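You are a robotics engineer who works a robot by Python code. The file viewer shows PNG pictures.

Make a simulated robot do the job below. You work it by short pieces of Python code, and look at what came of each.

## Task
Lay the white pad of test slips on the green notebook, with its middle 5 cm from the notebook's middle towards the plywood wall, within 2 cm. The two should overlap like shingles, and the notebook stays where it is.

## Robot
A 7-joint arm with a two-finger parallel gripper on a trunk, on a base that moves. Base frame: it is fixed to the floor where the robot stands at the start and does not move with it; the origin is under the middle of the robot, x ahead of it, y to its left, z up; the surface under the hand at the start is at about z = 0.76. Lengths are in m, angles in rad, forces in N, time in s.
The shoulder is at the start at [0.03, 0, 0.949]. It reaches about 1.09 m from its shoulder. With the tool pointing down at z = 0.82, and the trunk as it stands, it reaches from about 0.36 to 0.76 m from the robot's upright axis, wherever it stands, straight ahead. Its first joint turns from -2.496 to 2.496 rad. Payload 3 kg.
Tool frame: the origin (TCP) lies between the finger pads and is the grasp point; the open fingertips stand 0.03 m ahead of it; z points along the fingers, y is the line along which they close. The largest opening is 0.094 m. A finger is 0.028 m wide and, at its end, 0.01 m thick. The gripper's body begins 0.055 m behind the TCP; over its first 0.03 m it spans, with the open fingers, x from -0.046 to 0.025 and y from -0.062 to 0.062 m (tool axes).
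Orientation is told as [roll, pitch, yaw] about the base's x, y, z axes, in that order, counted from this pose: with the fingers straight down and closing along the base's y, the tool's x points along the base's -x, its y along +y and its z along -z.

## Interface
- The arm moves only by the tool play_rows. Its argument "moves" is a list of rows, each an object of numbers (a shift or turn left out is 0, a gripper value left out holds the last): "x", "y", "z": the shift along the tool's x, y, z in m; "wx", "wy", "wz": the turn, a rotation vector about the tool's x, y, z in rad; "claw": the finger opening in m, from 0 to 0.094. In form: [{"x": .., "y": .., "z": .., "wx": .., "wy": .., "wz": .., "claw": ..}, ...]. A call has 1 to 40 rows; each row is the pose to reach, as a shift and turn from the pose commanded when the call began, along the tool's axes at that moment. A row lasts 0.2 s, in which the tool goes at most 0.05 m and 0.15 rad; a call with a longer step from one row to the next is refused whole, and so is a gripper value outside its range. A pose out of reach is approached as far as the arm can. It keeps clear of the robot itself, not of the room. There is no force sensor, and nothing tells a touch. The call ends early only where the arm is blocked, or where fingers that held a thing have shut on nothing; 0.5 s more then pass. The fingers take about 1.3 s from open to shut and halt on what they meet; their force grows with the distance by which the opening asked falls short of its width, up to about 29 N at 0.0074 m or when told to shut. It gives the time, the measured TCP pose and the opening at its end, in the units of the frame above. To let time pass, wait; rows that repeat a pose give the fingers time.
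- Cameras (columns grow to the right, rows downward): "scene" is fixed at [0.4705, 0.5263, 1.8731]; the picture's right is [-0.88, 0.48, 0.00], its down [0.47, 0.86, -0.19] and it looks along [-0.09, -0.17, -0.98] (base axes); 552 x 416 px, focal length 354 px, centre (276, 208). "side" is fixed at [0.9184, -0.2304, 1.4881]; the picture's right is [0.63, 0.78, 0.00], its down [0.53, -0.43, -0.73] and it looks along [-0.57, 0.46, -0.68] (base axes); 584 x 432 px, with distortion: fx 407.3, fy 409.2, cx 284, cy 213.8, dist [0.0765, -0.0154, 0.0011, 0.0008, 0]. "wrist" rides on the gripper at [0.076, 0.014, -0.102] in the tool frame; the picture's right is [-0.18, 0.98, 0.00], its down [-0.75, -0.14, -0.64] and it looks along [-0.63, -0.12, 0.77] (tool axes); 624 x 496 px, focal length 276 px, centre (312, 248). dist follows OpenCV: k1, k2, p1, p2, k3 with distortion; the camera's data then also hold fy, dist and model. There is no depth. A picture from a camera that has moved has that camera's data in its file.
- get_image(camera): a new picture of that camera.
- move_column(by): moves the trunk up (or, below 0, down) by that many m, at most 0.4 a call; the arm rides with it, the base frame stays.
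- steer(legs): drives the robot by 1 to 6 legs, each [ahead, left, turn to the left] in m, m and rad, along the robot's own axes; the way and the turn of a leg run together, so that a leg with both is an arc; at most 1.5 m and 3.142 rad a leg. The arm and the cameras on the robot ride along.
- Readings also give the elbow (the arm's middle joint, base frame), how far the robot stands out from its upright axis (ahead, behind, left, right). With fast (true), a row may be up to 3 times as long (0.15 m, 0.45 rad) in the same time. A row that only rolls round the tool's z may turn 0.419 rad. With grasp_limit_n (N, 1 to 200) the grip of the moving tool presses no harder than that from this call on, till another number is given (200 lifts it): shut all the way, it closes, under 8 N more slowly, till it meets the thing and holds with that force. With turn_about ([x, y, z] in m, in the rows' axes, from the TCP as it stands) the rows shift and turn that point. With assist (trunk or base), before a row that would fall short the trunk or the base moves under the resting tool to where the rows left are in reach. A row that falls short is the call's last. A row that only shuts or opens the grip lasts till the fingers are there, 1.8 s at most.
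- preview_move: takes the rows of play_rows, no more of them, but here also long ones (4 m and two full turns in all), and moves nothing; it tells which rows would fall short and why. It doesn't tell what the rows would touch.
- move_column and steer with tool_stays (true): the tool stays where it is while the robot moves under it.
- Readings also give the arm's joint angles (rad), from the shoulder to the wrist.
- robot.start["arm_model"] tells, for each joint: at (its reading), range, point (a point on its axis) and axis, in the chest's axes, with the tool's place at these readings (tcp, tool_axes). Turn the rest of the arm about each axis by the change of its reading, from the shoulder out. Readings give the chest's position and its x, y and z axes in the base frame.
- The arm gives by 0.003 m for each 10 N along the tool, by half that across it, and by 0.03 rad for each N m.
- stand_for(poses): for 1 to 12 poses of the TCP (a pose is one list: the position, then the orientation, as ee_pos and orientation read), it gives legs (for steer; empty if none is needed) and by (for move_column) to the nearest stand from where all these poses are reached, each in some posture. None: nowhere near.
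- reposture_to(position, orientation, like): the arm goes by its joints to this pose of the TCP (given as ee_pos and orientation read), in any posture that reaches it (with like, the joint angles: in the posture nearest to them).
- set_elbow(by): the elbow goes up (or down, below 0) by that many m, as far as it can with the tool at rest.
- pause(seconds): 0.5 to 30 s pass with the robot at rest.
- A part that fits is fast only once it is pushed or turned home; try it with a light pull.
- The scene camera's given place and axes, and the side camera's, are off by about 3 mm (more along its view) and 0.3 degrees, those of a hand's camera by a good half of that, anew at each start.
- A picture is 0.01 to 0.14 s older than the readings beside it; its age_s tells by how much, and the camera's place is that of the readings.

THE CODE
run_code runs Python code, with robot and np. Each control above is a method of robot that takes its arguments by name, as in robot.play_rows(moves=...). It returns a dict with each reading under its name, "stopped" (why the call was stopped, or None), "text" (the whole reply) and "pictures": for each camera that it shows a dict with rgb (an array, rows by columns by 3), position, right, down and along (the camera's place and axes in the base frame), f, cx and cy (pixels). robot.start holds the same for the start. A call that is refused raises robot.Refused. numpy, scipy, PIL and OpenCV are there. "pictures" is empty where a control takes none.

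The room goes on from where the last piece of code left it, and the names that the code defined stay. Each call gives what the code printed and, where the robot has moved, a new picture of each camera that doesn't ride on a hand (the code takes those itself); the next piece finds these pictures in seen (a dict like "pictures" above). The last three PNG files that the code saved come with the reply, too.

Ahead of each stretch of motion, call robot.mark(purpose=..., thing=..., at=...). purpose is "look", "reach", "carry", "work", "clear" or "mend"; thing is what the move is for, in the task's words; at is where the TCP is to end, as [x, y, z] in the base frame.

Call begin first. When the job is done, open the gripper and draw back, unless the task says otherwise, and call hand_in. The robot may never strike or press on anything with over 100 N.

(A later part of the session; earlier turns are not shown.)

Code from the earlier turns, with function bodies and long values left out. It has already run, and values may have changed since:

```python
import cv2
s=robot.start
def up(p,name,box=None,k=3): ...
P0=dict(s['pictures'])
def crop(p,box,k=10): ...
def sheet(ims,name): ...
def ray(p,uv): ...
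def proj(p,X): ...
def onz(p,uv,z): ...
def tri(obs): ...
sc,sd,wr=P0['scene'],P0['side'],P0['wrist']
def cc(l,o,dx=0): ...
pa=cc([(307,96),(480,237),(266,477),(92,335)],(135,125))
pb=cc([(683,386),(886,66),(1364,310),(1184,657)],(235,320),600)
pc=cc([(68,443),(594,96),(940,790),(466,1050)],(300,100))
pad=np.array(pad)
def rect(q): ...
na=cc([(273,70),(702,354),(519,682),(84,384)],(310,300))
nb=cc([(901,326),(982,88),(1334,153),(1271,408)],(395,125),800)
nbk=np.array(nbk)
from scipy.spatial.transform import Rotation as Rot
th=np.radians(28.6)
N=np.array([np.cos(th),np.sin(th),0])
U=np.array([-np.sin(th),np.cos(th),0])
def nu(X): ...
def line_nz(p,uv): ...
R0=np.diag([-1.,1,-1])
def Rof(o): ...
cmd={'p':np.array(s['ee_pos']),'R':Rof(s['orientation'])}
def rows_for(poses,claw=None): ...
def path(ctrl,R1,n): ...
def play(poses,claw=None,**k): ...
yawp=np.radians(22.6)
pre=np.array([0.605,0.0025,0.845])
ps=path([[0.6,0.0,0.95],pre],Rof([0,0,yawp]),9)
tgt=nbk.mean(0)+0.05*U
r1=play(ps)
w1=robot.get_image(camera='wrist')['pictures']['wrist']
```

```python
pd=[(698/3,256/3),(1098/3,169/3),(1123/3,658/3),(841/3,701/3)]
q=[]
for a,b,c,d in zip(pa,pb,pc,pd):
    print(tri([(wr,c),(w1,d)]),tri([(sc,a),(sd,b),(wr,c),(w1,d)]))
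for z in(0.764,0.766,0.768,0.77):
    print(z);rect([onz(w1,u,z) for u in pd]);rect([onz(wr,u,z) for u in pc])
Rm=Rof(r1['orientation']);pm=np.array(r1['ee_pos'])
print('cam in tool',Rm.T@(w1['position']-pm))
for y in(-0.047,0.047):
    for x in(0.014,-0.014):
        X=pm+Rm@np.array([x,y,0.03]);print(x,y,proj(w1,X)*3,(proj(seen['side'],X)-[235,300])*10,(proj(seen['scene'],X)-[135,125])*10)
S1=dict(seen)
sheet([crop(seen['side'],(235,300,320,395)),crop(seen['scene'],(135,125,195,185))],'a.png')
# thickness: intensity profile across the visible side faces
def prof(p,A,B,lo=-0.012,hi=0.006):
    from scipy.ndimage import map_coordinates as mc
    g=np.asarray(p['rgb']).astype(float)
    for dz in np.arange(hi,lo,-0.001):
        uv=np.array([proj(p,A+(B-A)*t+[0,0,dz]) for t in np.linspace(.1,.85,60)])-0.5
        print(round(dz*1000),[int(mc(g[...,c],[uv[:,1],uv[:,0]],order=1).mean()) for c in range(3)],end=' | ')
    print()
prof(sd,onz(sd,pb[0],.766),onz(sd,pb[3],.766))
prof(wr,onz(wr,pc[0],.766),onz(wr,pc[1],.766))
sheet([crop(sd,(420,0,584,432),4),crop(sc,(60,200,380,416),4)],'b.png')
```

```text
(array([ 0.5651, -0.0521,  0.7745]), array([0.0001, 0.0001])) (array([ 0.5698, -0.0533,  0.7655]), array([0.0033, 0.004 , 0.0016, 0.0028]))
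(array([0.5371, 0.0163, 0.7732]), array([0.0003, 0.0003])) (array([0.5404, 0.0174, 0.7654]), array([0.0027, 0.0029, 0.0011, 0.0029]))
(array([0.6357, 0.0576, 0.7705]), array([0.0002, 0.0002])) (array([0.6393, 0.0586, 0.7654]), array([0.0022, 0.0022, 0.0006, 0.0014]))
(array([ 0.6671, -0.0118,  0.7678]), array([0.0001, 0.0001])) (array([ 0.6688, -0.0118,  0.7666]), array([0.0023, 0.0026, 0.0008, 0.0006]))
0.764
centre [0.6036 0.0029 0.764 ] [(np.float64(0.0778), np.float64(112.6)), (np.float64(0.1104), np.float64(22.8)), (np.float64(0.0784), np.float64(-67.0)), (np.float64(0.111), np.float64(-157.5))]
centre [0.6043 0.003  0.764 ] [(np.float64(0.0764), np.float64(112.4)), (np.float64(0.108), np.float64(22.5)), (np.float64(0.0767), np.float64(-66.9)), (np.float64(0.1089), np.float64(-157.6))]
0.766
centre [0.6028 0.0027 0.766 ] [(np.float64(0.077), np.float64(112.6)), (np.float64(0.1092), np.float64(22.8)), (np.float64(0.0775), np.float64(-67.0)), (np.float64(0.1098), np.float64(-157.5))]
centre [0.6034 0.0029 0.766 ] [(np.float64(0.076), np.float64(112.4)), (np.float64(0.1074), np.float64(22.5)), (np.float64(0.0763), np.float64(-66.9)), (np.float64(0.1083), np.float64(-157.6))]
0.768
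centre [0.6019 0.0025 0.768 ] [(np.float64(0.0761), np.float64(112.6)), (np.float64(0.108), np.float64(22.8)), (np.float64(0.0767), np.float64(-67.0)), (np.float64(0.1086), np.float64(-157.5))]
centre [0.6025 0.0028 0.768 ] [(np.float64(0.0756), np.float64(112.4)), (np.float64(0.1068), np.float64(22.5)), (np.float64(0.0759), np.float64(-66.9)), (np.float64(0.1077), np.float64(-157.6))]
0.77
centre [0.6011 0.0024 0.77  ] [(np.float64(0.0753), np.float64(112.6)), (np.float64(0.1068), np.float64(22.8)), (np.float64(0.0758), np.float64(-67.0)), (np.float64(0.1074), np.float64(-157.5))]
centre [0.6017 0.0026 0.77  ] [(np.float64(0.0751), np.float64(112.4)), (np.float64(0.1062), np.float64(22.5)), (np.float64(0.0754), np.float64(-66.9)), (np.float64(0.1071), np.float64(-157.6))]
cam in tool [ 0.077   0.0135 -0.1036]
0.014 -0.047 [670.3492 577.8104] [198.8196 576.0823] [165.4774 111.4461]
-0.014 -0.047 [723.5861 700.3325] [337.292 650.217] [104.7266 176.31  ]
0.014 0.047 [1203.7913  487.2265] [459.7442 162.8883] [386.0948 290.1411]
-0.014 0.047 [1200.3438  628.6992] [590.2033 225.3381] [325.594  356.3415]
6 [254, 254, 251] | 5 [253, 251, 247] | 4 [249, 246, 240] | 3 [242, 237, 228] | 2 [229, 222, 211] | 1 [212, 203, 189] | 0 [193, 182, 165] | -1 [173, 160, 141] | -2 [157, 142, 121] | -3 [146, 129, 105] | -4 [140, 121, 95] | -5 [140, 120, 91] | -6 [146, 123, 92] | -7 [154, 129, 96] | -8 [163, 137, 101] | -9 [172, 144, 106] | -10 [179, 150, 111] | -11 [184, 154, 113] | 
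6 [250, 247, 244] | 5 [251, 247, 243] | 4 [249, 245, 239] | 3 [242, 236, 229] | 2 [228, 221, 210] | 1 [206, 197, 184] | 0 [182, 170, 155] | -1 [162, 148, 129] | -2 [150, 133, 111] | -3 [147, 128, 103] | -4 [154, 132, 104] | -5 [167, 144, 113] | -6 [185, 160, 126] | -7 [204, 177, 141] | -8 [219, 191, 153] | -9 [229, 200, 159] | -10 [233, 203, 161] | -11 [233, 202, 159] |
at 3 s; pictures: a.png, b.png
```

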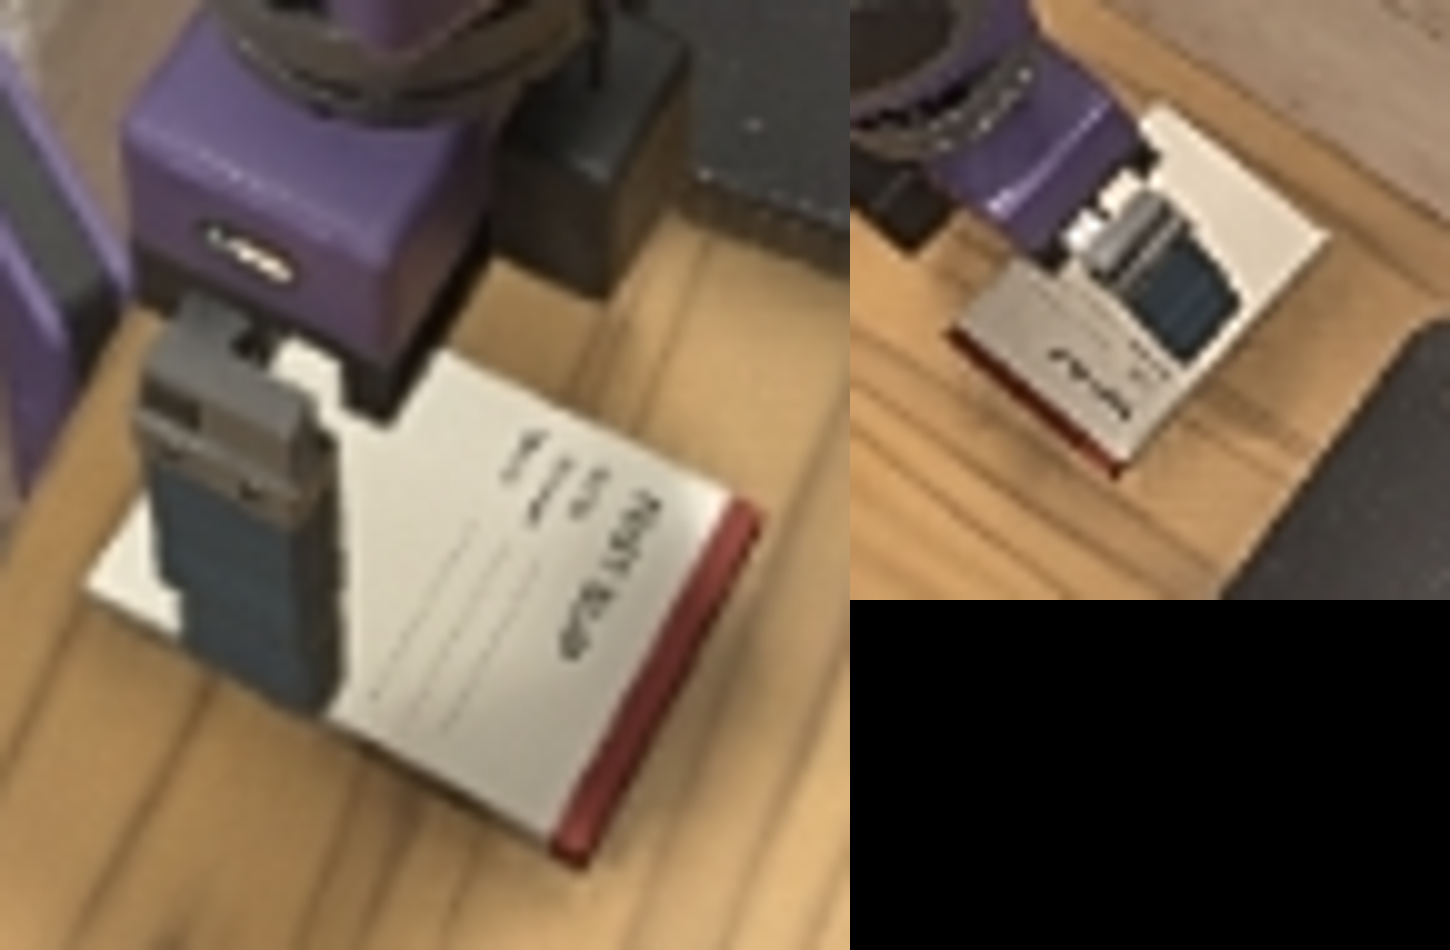

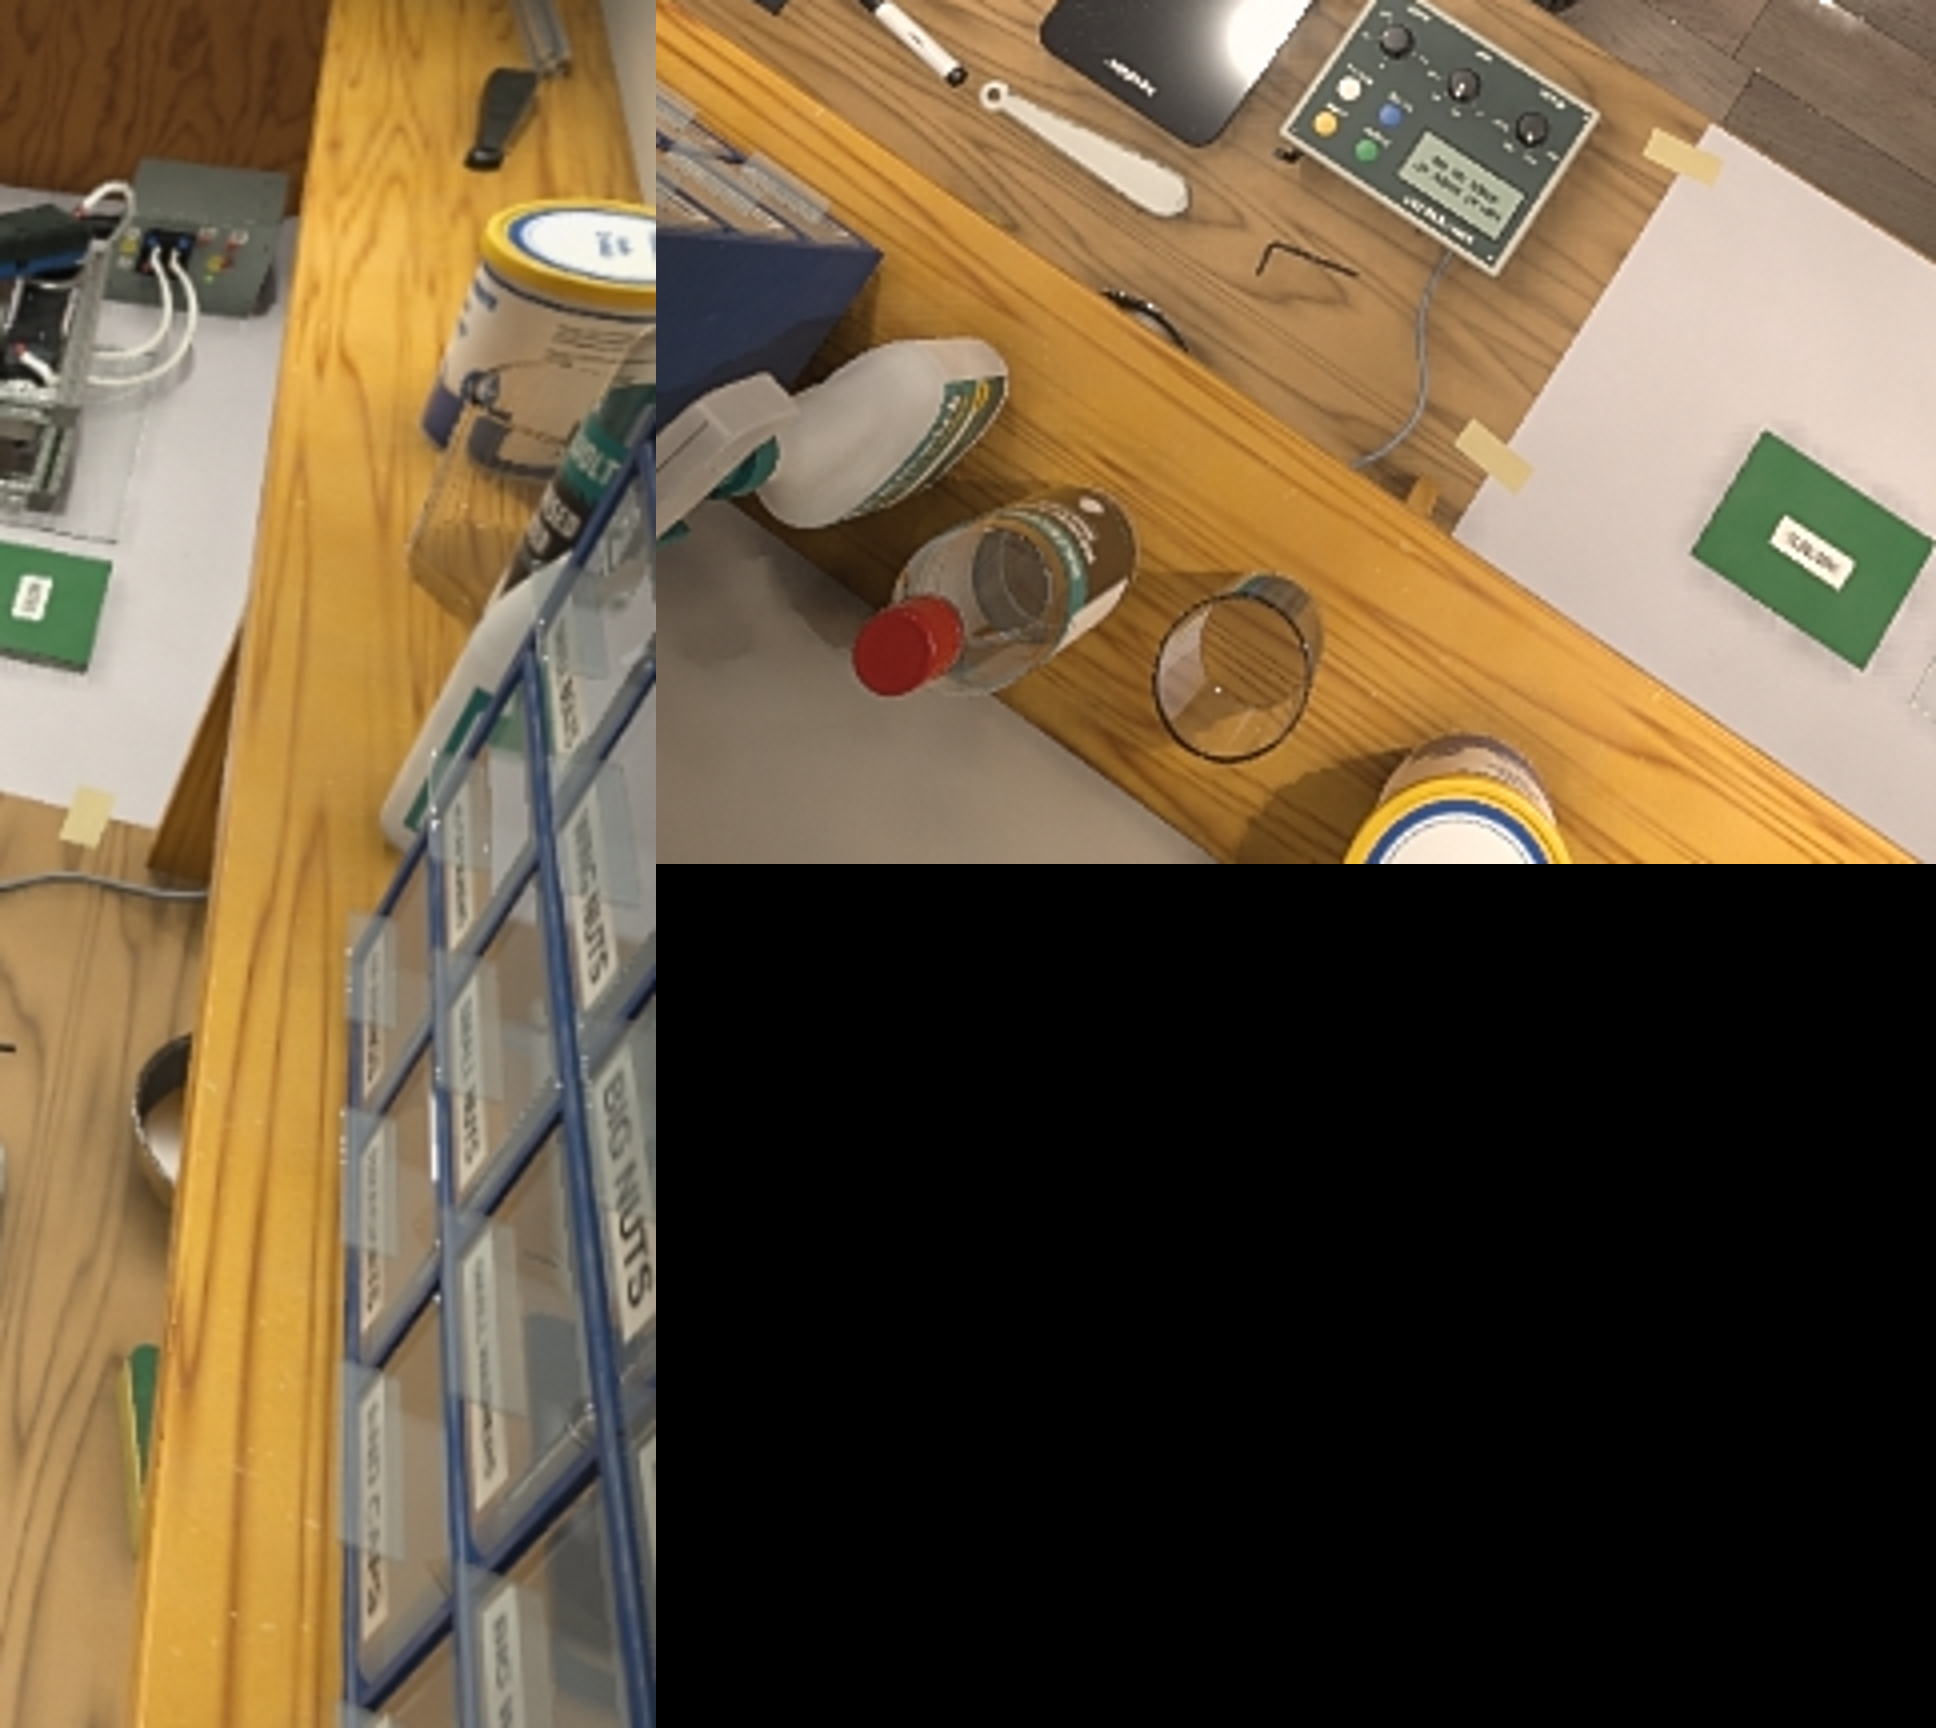

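```python
g=cmd['p']+np.array([0.0005,0.0003,-0.0543])
r2=play(path([g],Rof([0.002,0.002,yawp+0.002]),6))
w2=robot.get_image(camera='wrist')['pictures']['wrist']
up(w2,'a.png',k=3)
sheet([crop(robot.get_image(camera='side')['pictures']['side'],(235,300,320,395)),crop(robot.get_image(camera='scene')['pictures']['scene'],(135,125,195,185))],'b.png')
```

```text
None time: 4.6
ee_pos: [0.6039, 0.003, 0.7928]
orientation: [0.001, 0.003, 0.395]
finger_gap: 0.0937
joint angles: [0.023, 0.354, -0.026, 0.342, 0.04, 0.237, -0.401]
elbow: [0.4673, 0.0026, 1.2177]
joints allow a turn about the tool's z of: [3.491, -2.618]
trunk travel left (down, up): [-0.041, 0.349]
robot x, y, heading: [0.0009, 0.0005, -0.003]
stands out: [0.655, 0.281, 0.253, 0.252]
chest position: [0.0036, 0.001, 1.0331]
chest axes: [[1.0, 0.0, -0.0029], [0.0, 1.0, -0.0006], [0.0029, 0.0006, 1.0]]
at 5 s; pictures: scene, side, a.png, b.png
```

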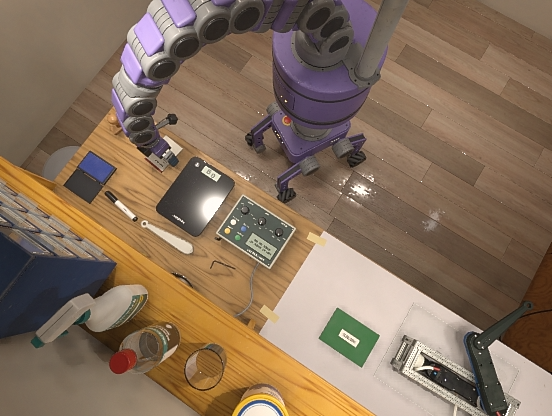

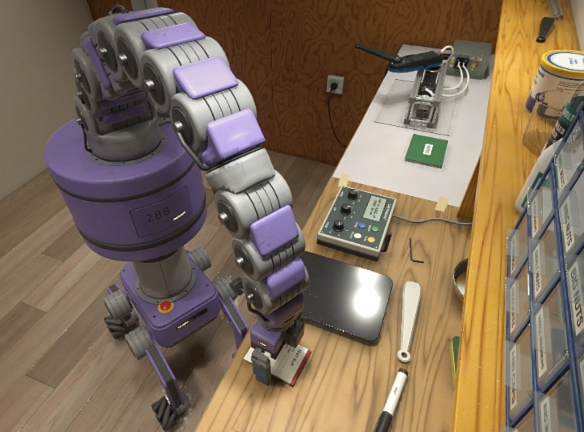

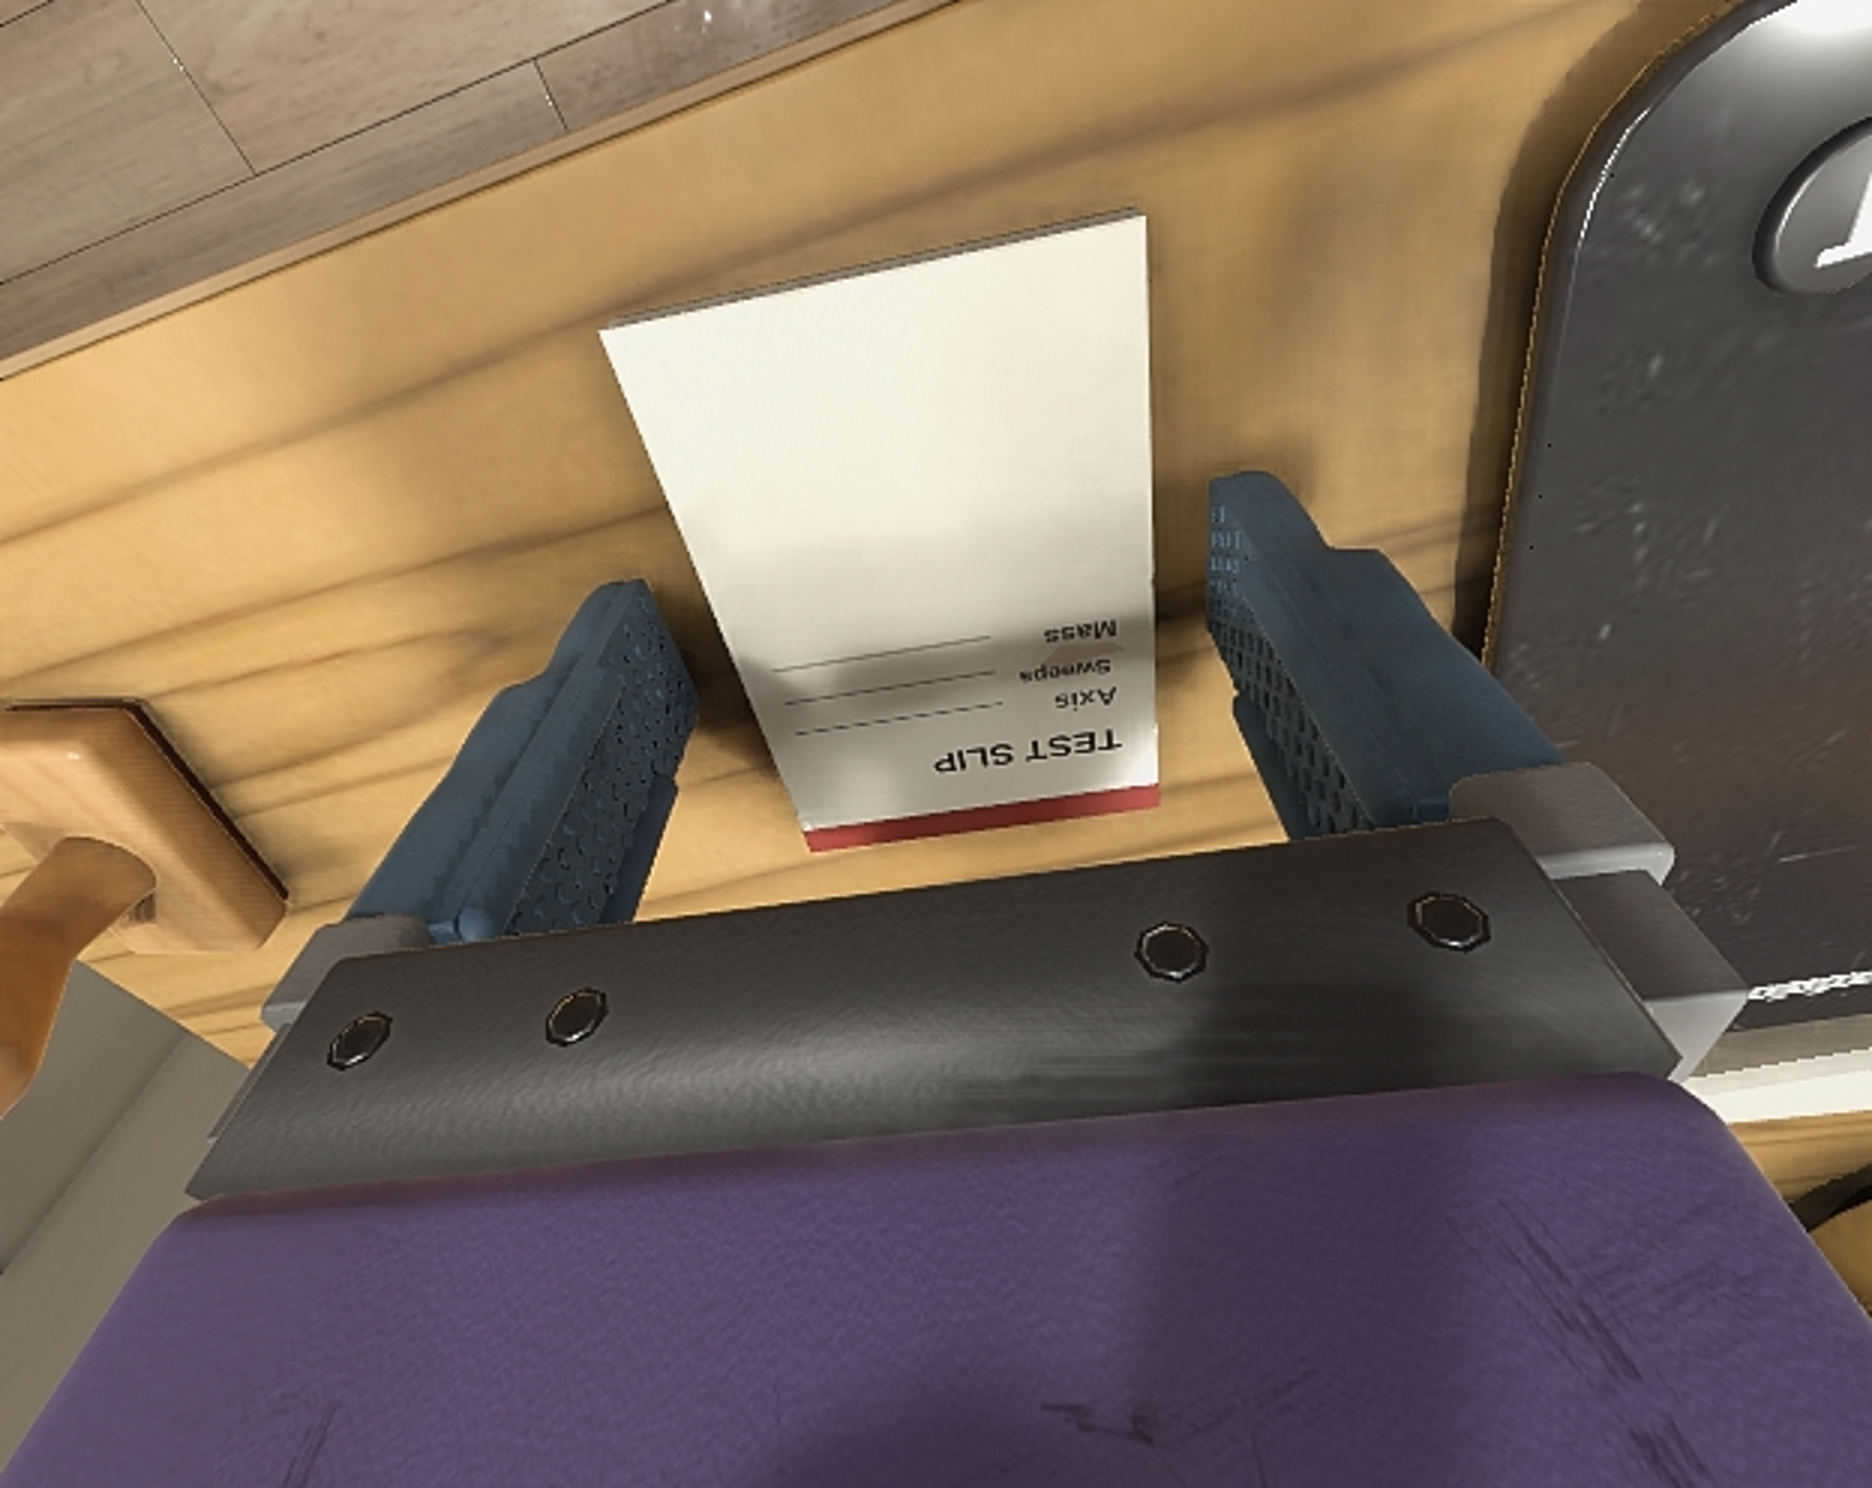

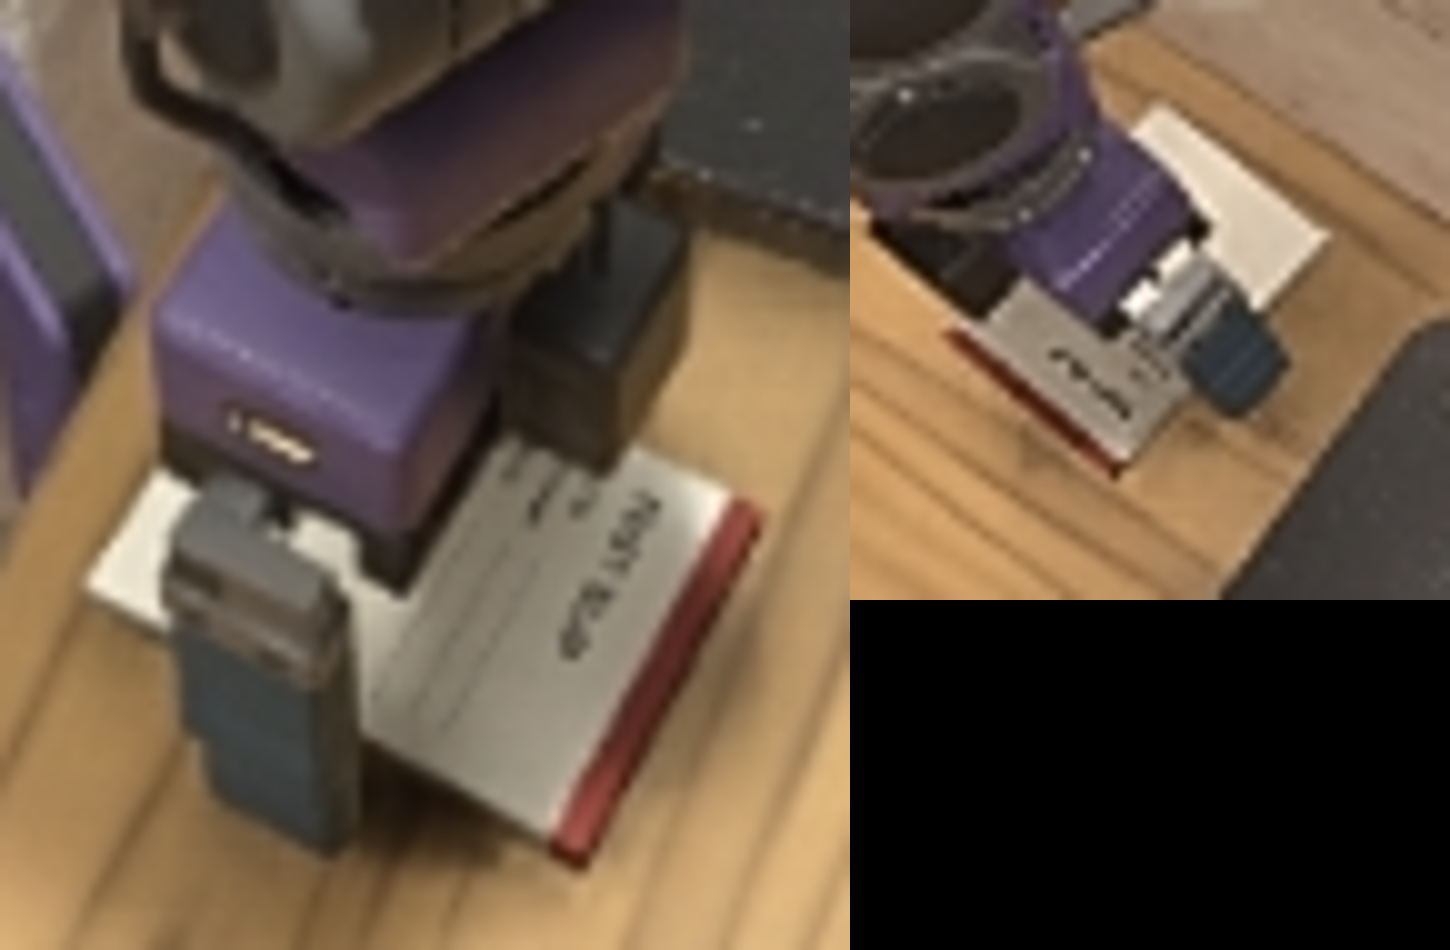

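```python
pe=[(598/3,330/3),(1146/3,215/3),(1160/3,805/3),(808/3,853/3)]
q=[tri([(w1,d),(w2,e)])[0] for d,e in zip(pd,pe)];print(np.array(q));rect(q)
q=[tri([(wr,c),(w1,d),(w2,e)])[0] for c,d,e in zip(pc,pd,pe)];print(np.array(q));rect(q)
for z in(0.766,0.768,0.77,0.772):
    rect([onz(w2,u,z) for u in pe])
A=onz(w2,pe[0],.771);B=onz(w2,pe[1],.771)
for t in(0.005,0.006,0.007,0.008):print(t,proj(w2,A-[0,0,t])*3,proj(w2,B-[0,0,t])*3)
prof(w2,A,B)
# shelf edge planes
def plane(p,a,b):
    o,d1=ray(p,a);_,d2=ray(p,b);n=np.cross(d1,d2);return o,n/np.linalg.norm(n)
for p,pts in((sc,[(60+(720-656)/4,200+25/4),(60+(1355-656)/4,200+467/4),(60+(1915-656)/4,200+860/4)]),(sd,[(420+328/4,0),(420+283/4,330/4),(420+207/4,895/4),(420+137/4,1560/4)])):
    for z in(0.96,0.98,1.0,1.02,1.05):print(z,[nu(onz(p,u,z))[:2] for u in pts])
print('divider foot',nu(onz(sd,(420+148/4,866/4),0.76)),nu(onz(sc,(60+(1418-656)/4,200+478/4),0.76)))
```

```text
[[ 0.564  -0.0509  0.7796]
 [ 0.5383  0.0178  0.7619]
 [ 0.635   0.0566  0.7717]
 [ 0.6615 -0.0127  0.7749]]
centre [0.5997 0.0027 0.772 ] [(np.float64(0.0754), np.float64(110.5)), (np.float64(0.1047), np.float64(21.9)), (np.float64(0.0743), np.float64(-69.1)), (np.float64(0.1048), np.float64(-158.6))]
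[[ 0.5649 -0.0519  0.7759]
 [ 0.538   0.0166  0.7689]
 [ 0.6361  0.0574  0.7702]
 [ 0.6637 -0.0124  0.7728]]
centre [0.6007 0.0024 0.772 ] [(np.float64(0.0739), np.float64(111.4)), (np.float64(0.1063), np.float64(22.6)), (np.float64(0.0751), np.float64(-68.4)), (np.float64(0.1064), np.float64(-158.2))]
centre [0.6046 0.0018 0.766 ] [(np.float64(0.0777), np.float64(112.4)), (np.float64(0.1103), np.float64(22.8)), (np.float64(0.0791), np.float64(-66.9)), (np.float64(0.1112), np.float64(-158.0))]
centre [0.6034 0.0016 0.768 ] [(np.float64(0.0765), np.float64(112.4)), (np.float64(0.1086), np.float64(22.8)), (np.float64(0.0778), np.float64(-66.9)), (np.float64(0.1095), np.float64(-158.0))]
centre [0.6023 0.0013 0.77  ] [(np.float64(0.0753), np.float64(112.4)), (np.float64(0.1069), np.float64(22.8)), (np.float64(0.0766), np.float64(-66.9)), (np.float64(0.1078), np.float64(-158.0))]
centre [0.6011 0.0011 0.772 ] [(np.float64(0.0741), np.float64(112.4)), (np.float64(0.1052), np.float64(22.8)), (np.float64(0.0754), np.float64(-66.9)), (np.float64(0.106), np.float64(-158.0))]
0.005 [609.0342 321.0548] [1138.7735  209.3877]
0.006 [611.1501 319.339 ] [1137.3625  208.3162]
0.007 [613.2388 317.6453] [1135.971   207.2596]
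0.008 [615.3008 315.9732] [1134.5986  206.2175]
6 [244, 242, 226] | 5 [244, 241, 225] | 4 [243, 239, 222] | 3 [243, 237, 219] | 2 [233, 226, 207] | 1 [202, 193, 174] | 0 [157, 147, 128] | -1 [130, 118, 100] | -2 [128, 115, 96] | -3 [134, 120, 101] | -4 [137, 122, 101] | -5 [132, 115, 93] | -6 [123, 104, 79] | -7 [123, 101, 74] | -8 [134, 111, 80] | -9 [146, 120, 87] | -10 [149, 122, 87] | -11 [149, 121, 84] | 
0.96 [array([ 0.7976, -0.3038]), array([0.8012, 0.2034]), array([0.8056, 0.6056])]
0.98 [array([ 0.7947, -0.292 ]), array([0.7982, 0.2042]), array([0.8025, 0.5975])]
1.0 [array([ 0.7918, -0.2801]), array([0.7952, 0.2049]), array([0.7994, 0.5894])]
1.02 [array([ 0.7889, -0.2683]), array([0.7923, 0.2056]), array([0.7964, 0.5814])]
1.05 [array([ 0.7845, -0.2505]), array([0.7878, 0.2067]), array([0.7917, 0.5692])]
0.96 [array([0.8035, 1.393 ]), array([0.8056, 0.6069]), array([ 0.8044, -0.0085]), array([ 0.805, -0.337])]
0.98 [array([0.7995, 1.316 ]), array([0.8015, 0.5596]), array([ 0.8003, -0.0325]), array([ 0.8008, -0.3485])]
1.0 [array([0.7954, 1.2389]), array([0.7973, 0.5123]), array([ 0.7962, -0.0565]), array([ 0.7967, -0.3601])]
1.02 [array([0.7913, 1.1618]), array([0.7932, 0.465 ]), array([ 0.7921, -0.0804]), array([ 0.7926, -0.3716])]
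1.05 [array([0.7852, 1.0462]), array([0.787, 0.394]), array([ 0.786 , -0.1164]), array([ 0.7864, -0.3889])]
divider foot [0.8094 0.2451 0.76  ] [0.8118 0.2405 0.76  ]
at 5 s; pictures: none, as the robot has not moved
```

```python
r3=robot.play_rows(moves=[{'claw':0.0}],grasp_limit_n=12)
print(r3['stopped'],r3['text'])
w3=robot.get_image(camera='wrist')['pictures']['wrist']
up(w3,'a.png',k=3)
up(wr,'b.png',box=(230,0,470,200),k=6)
for nm,uv in [('FL wheel',(860,583)),('FL wheel outer',(850,606)),('FR wheel',(748,418)),('RL wheel',(1070,478))]:
    X=onz(sc,np.array(uv)/3,0.05);print(nm,X,nu(X))
for nm,uv in [('handle',(660,72)),('handle2',(730,0)),('handle foot',(722,108)),('cab corner',(611,145)),('cab corner top',(603,220)),('leg foot',(555,205))]:
    print(nm,[nu(onz(wr,np.array(uv)/2,z)) for z in(0,0.1,0.4,0.65)])
print(nu(wr['position']))
```

```text
None time: 5.9
ee_pos: [0.6037, 0.0026, 0.7932]
orientation: [0.0, -0.001, 0.392]
finger_gap: 0.0735
joint angles: [0.023, 0.353, -0.026, 0.344, 0.038, 0.236, -0.401]
elbow: [0.4668, 0.005, 1.216]
joints allow a turn about the tool's z of: [3.491, -2.618]
trunk travel left (down, up): [-0.041, 0.349]
robot x, y, heading: [0.0009, 0.0005, -0.003]
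stands out: [0.654, 0.281, 0.253, 0.252]
chest position: [0.0036, 0.001, 1.0331]
chest axes: [[1.0, 0.0, -0.003], [0.0, 1.0, -0.0006], [0.003, 0.0006, 1.0]]
FL wheel [0.2163 0.175  0.05  ] [0.2737 0.0501 0.05  ]
FL wheel outer [0.2517 0.203  0.05  ] [0.3181 0.0577 0.05  ]
FR wheel [ 0.2473 -0.1916  0.05  ] [ 0.1254 -0.2866  0.05  ]
RL wheel [-0.2085  0.1848  0.05  ] [-0.0946  0.262   0.05  ]
handle [array([ 0.4528, -0.2182,  0.    ]), array([ 0.4463, -0.2195,  0.1   ]), array([ 0.4268, -0.2233,  0.4   ]), array([ 0.4106, -0.2265,  0.65  ])]
handle2 [array([ 0.4504, -0.0837,  0.    ]), array([ 0.4441, -0.0969,  0.1   ]), array([ 0.4252, -0.1365,  0.4   ]), array([ 0.4095, -0.1696,  0.65  ])]
handle foot [array([ 0.5568, -0.1664,  0.    ]), array([ 0.5411, -0.1723,  0.1   ]), array([ 0.4939, -0.1899,  0.4   ]), array([ 0.4546, -0.2046,  0.65  ])]
cab corner [array([ 0.4797, -0.3445,  0.    ]), array([ 0.4708, -0.3346,  0.1   ]), array([ 0.4442, -0.3048,  0.4   ]), array([ 0.422, -0.28 ,  0.65 ])]
cab corner top [array([ 0.5619, -0.4333,  0.    ]), array([ 0.5457, -0.4155,  0.1   ]), array([ 0.4972, -0.3621,  0.4   ]), array([ 0.4568, -0.3176,  0.65  ])]
leg foot [array([ 0.4866, -0.4854,  0.    ]), array([ 0.4771, -0.463 ,  0.1   ]), array([ 0.4486, -0.3957,  0.4   ]), array([ 0.4249, -0.3397,  0.65  ])]
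[ 0.3795 -0.2327  1.1276]
at 6 s; pictures: scene, side, a.png, b.png
```

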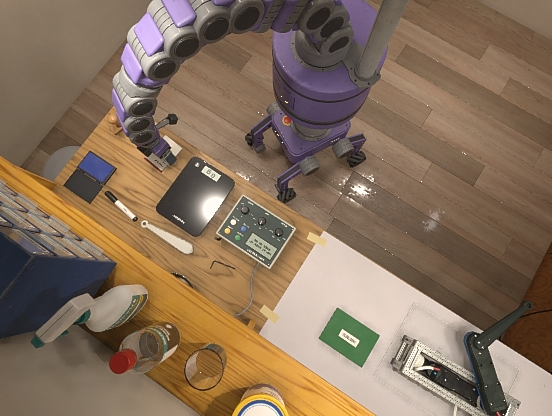

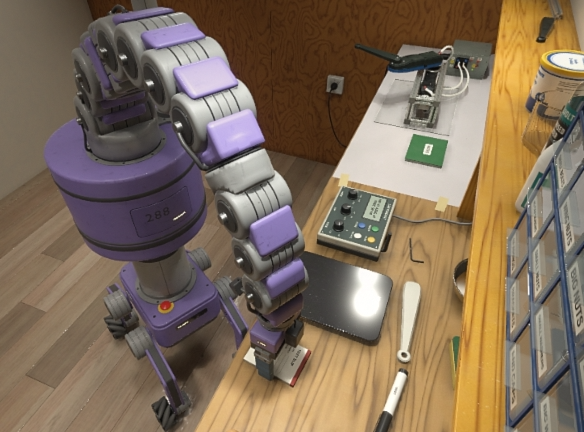

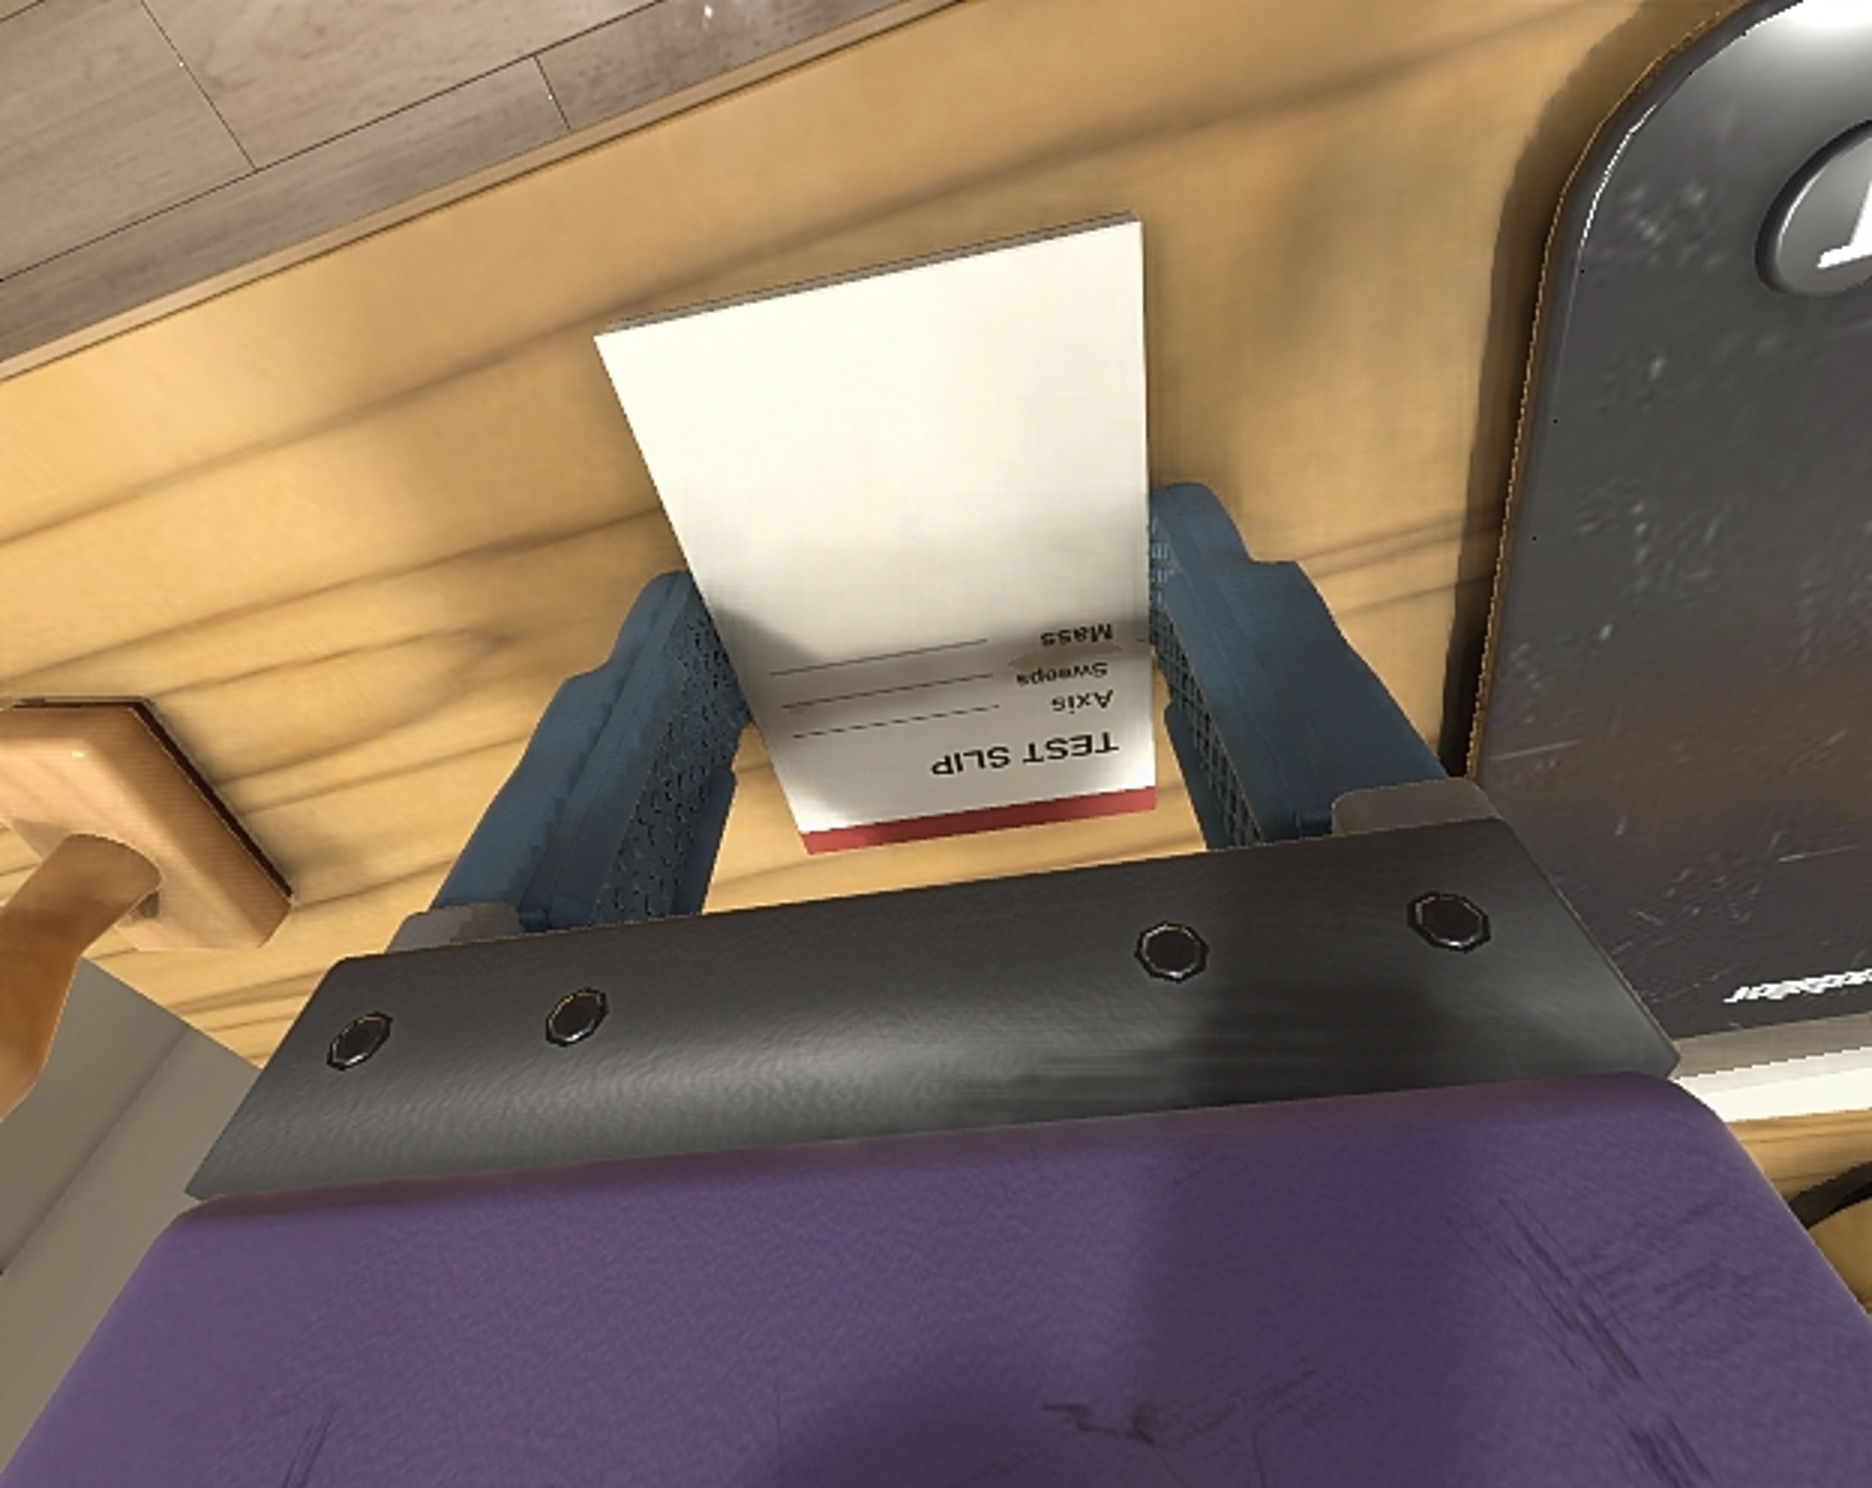

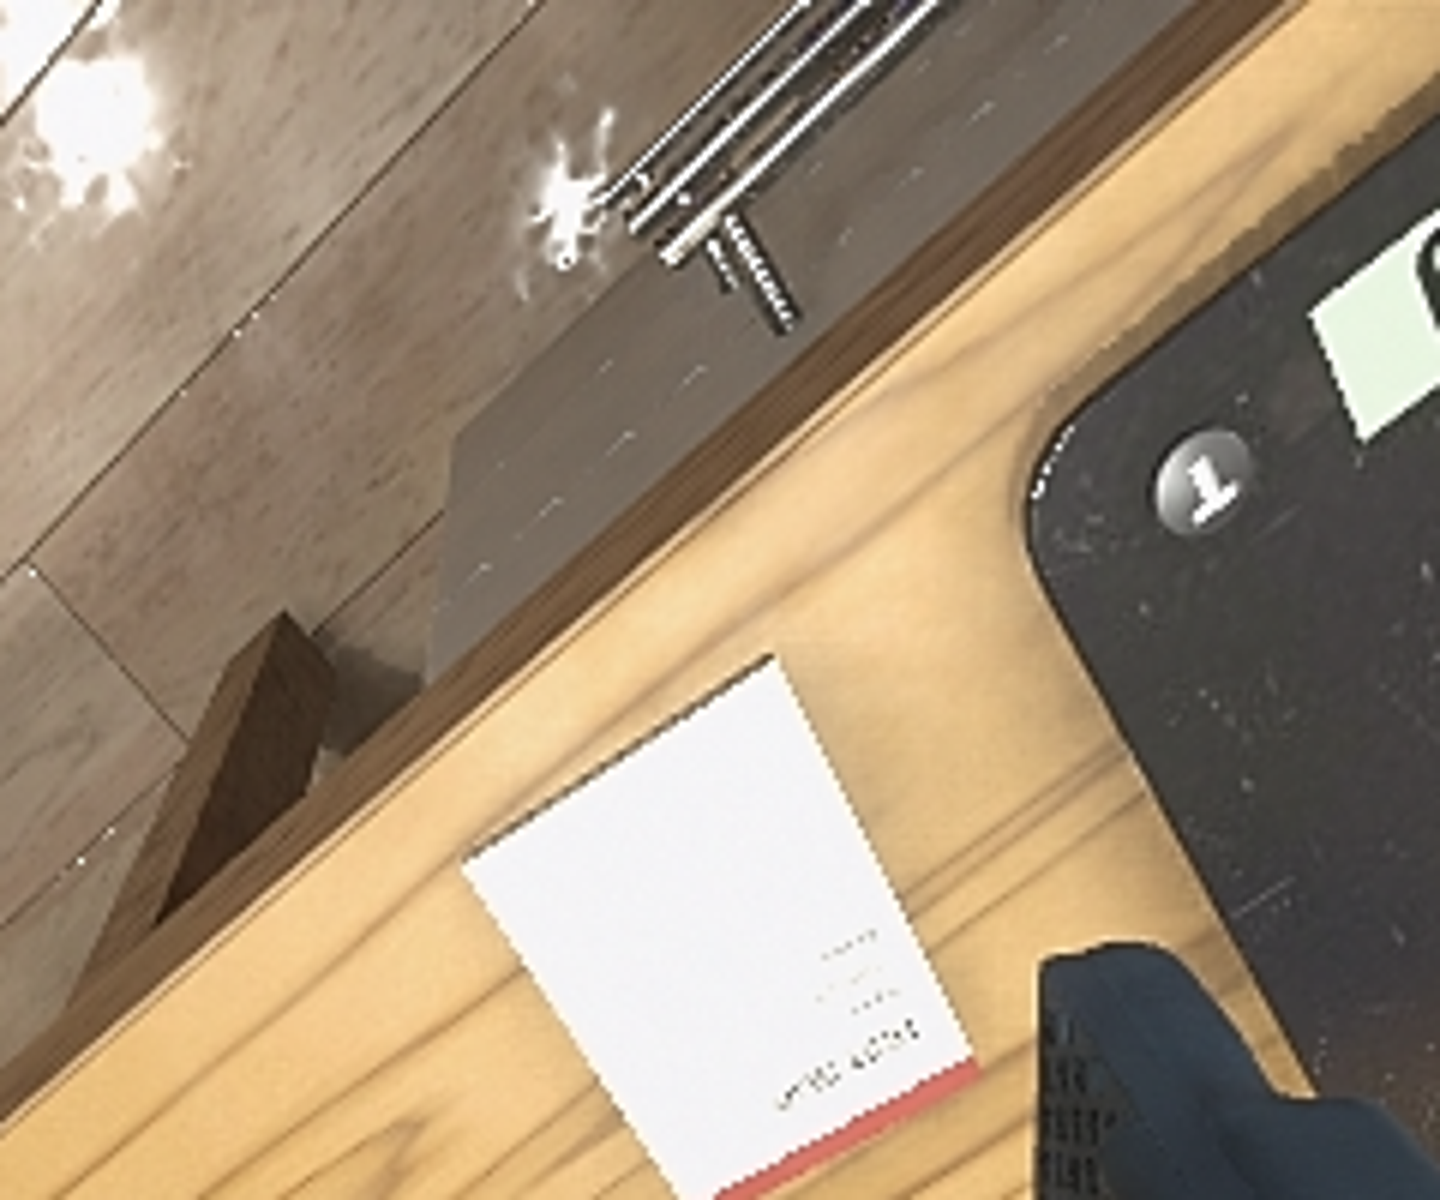

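```python
def W(n,u,z): return n*N+u*U+np.array([0,0,z])
robot.mark(purpose="carry",thing="white pad of test slips",at=[0.338,0.827,0.805])
p0=cmd['p'].copy()
ps=path([p0+[0,0,0.07],p0+[0,0,0.135],W(0.62,-0.10,0.925)],Rof([0,0,th]),12)
print(robot.preview_move(moves=rows_for(ps))['text'])
r4=play(ps)
w4=robot.get_image(camera='wrist')['pictures']['wrist']
up(w4,'a.png',k=3)
```

```text
every row is in reach
None time: 8.8
ee_pos: [0.5907, 0.2099, 0.9277]
orientation: [-0.007, 0.001, 0.501]
finger_gap: 0.0734
joint angles: [-0.213, 0.293, -0.127, 0.295, 0.18, 0.356, -0.176]
elbow: [0.4099, 0.1521, 1.2998]
joints allow a turn about the tool's z of: [3.142, -2.793]
trunk travel left (down, up): [-0.041, 0.349]
robot x, y, heading: [0.0009, 0.0006, -0.003]
stands out: [0.652, 0.281, 0.269, 0.252]
chest position: [0.0022, 0.0022, 1.0328]
chest axes: [[1.0, -0.0001, -0.0028], [0.0001, 1.0, -0.0022], [0.0028, 0.0022, 1.0]]
at 9 s; pictures: scene, side, a.png
```

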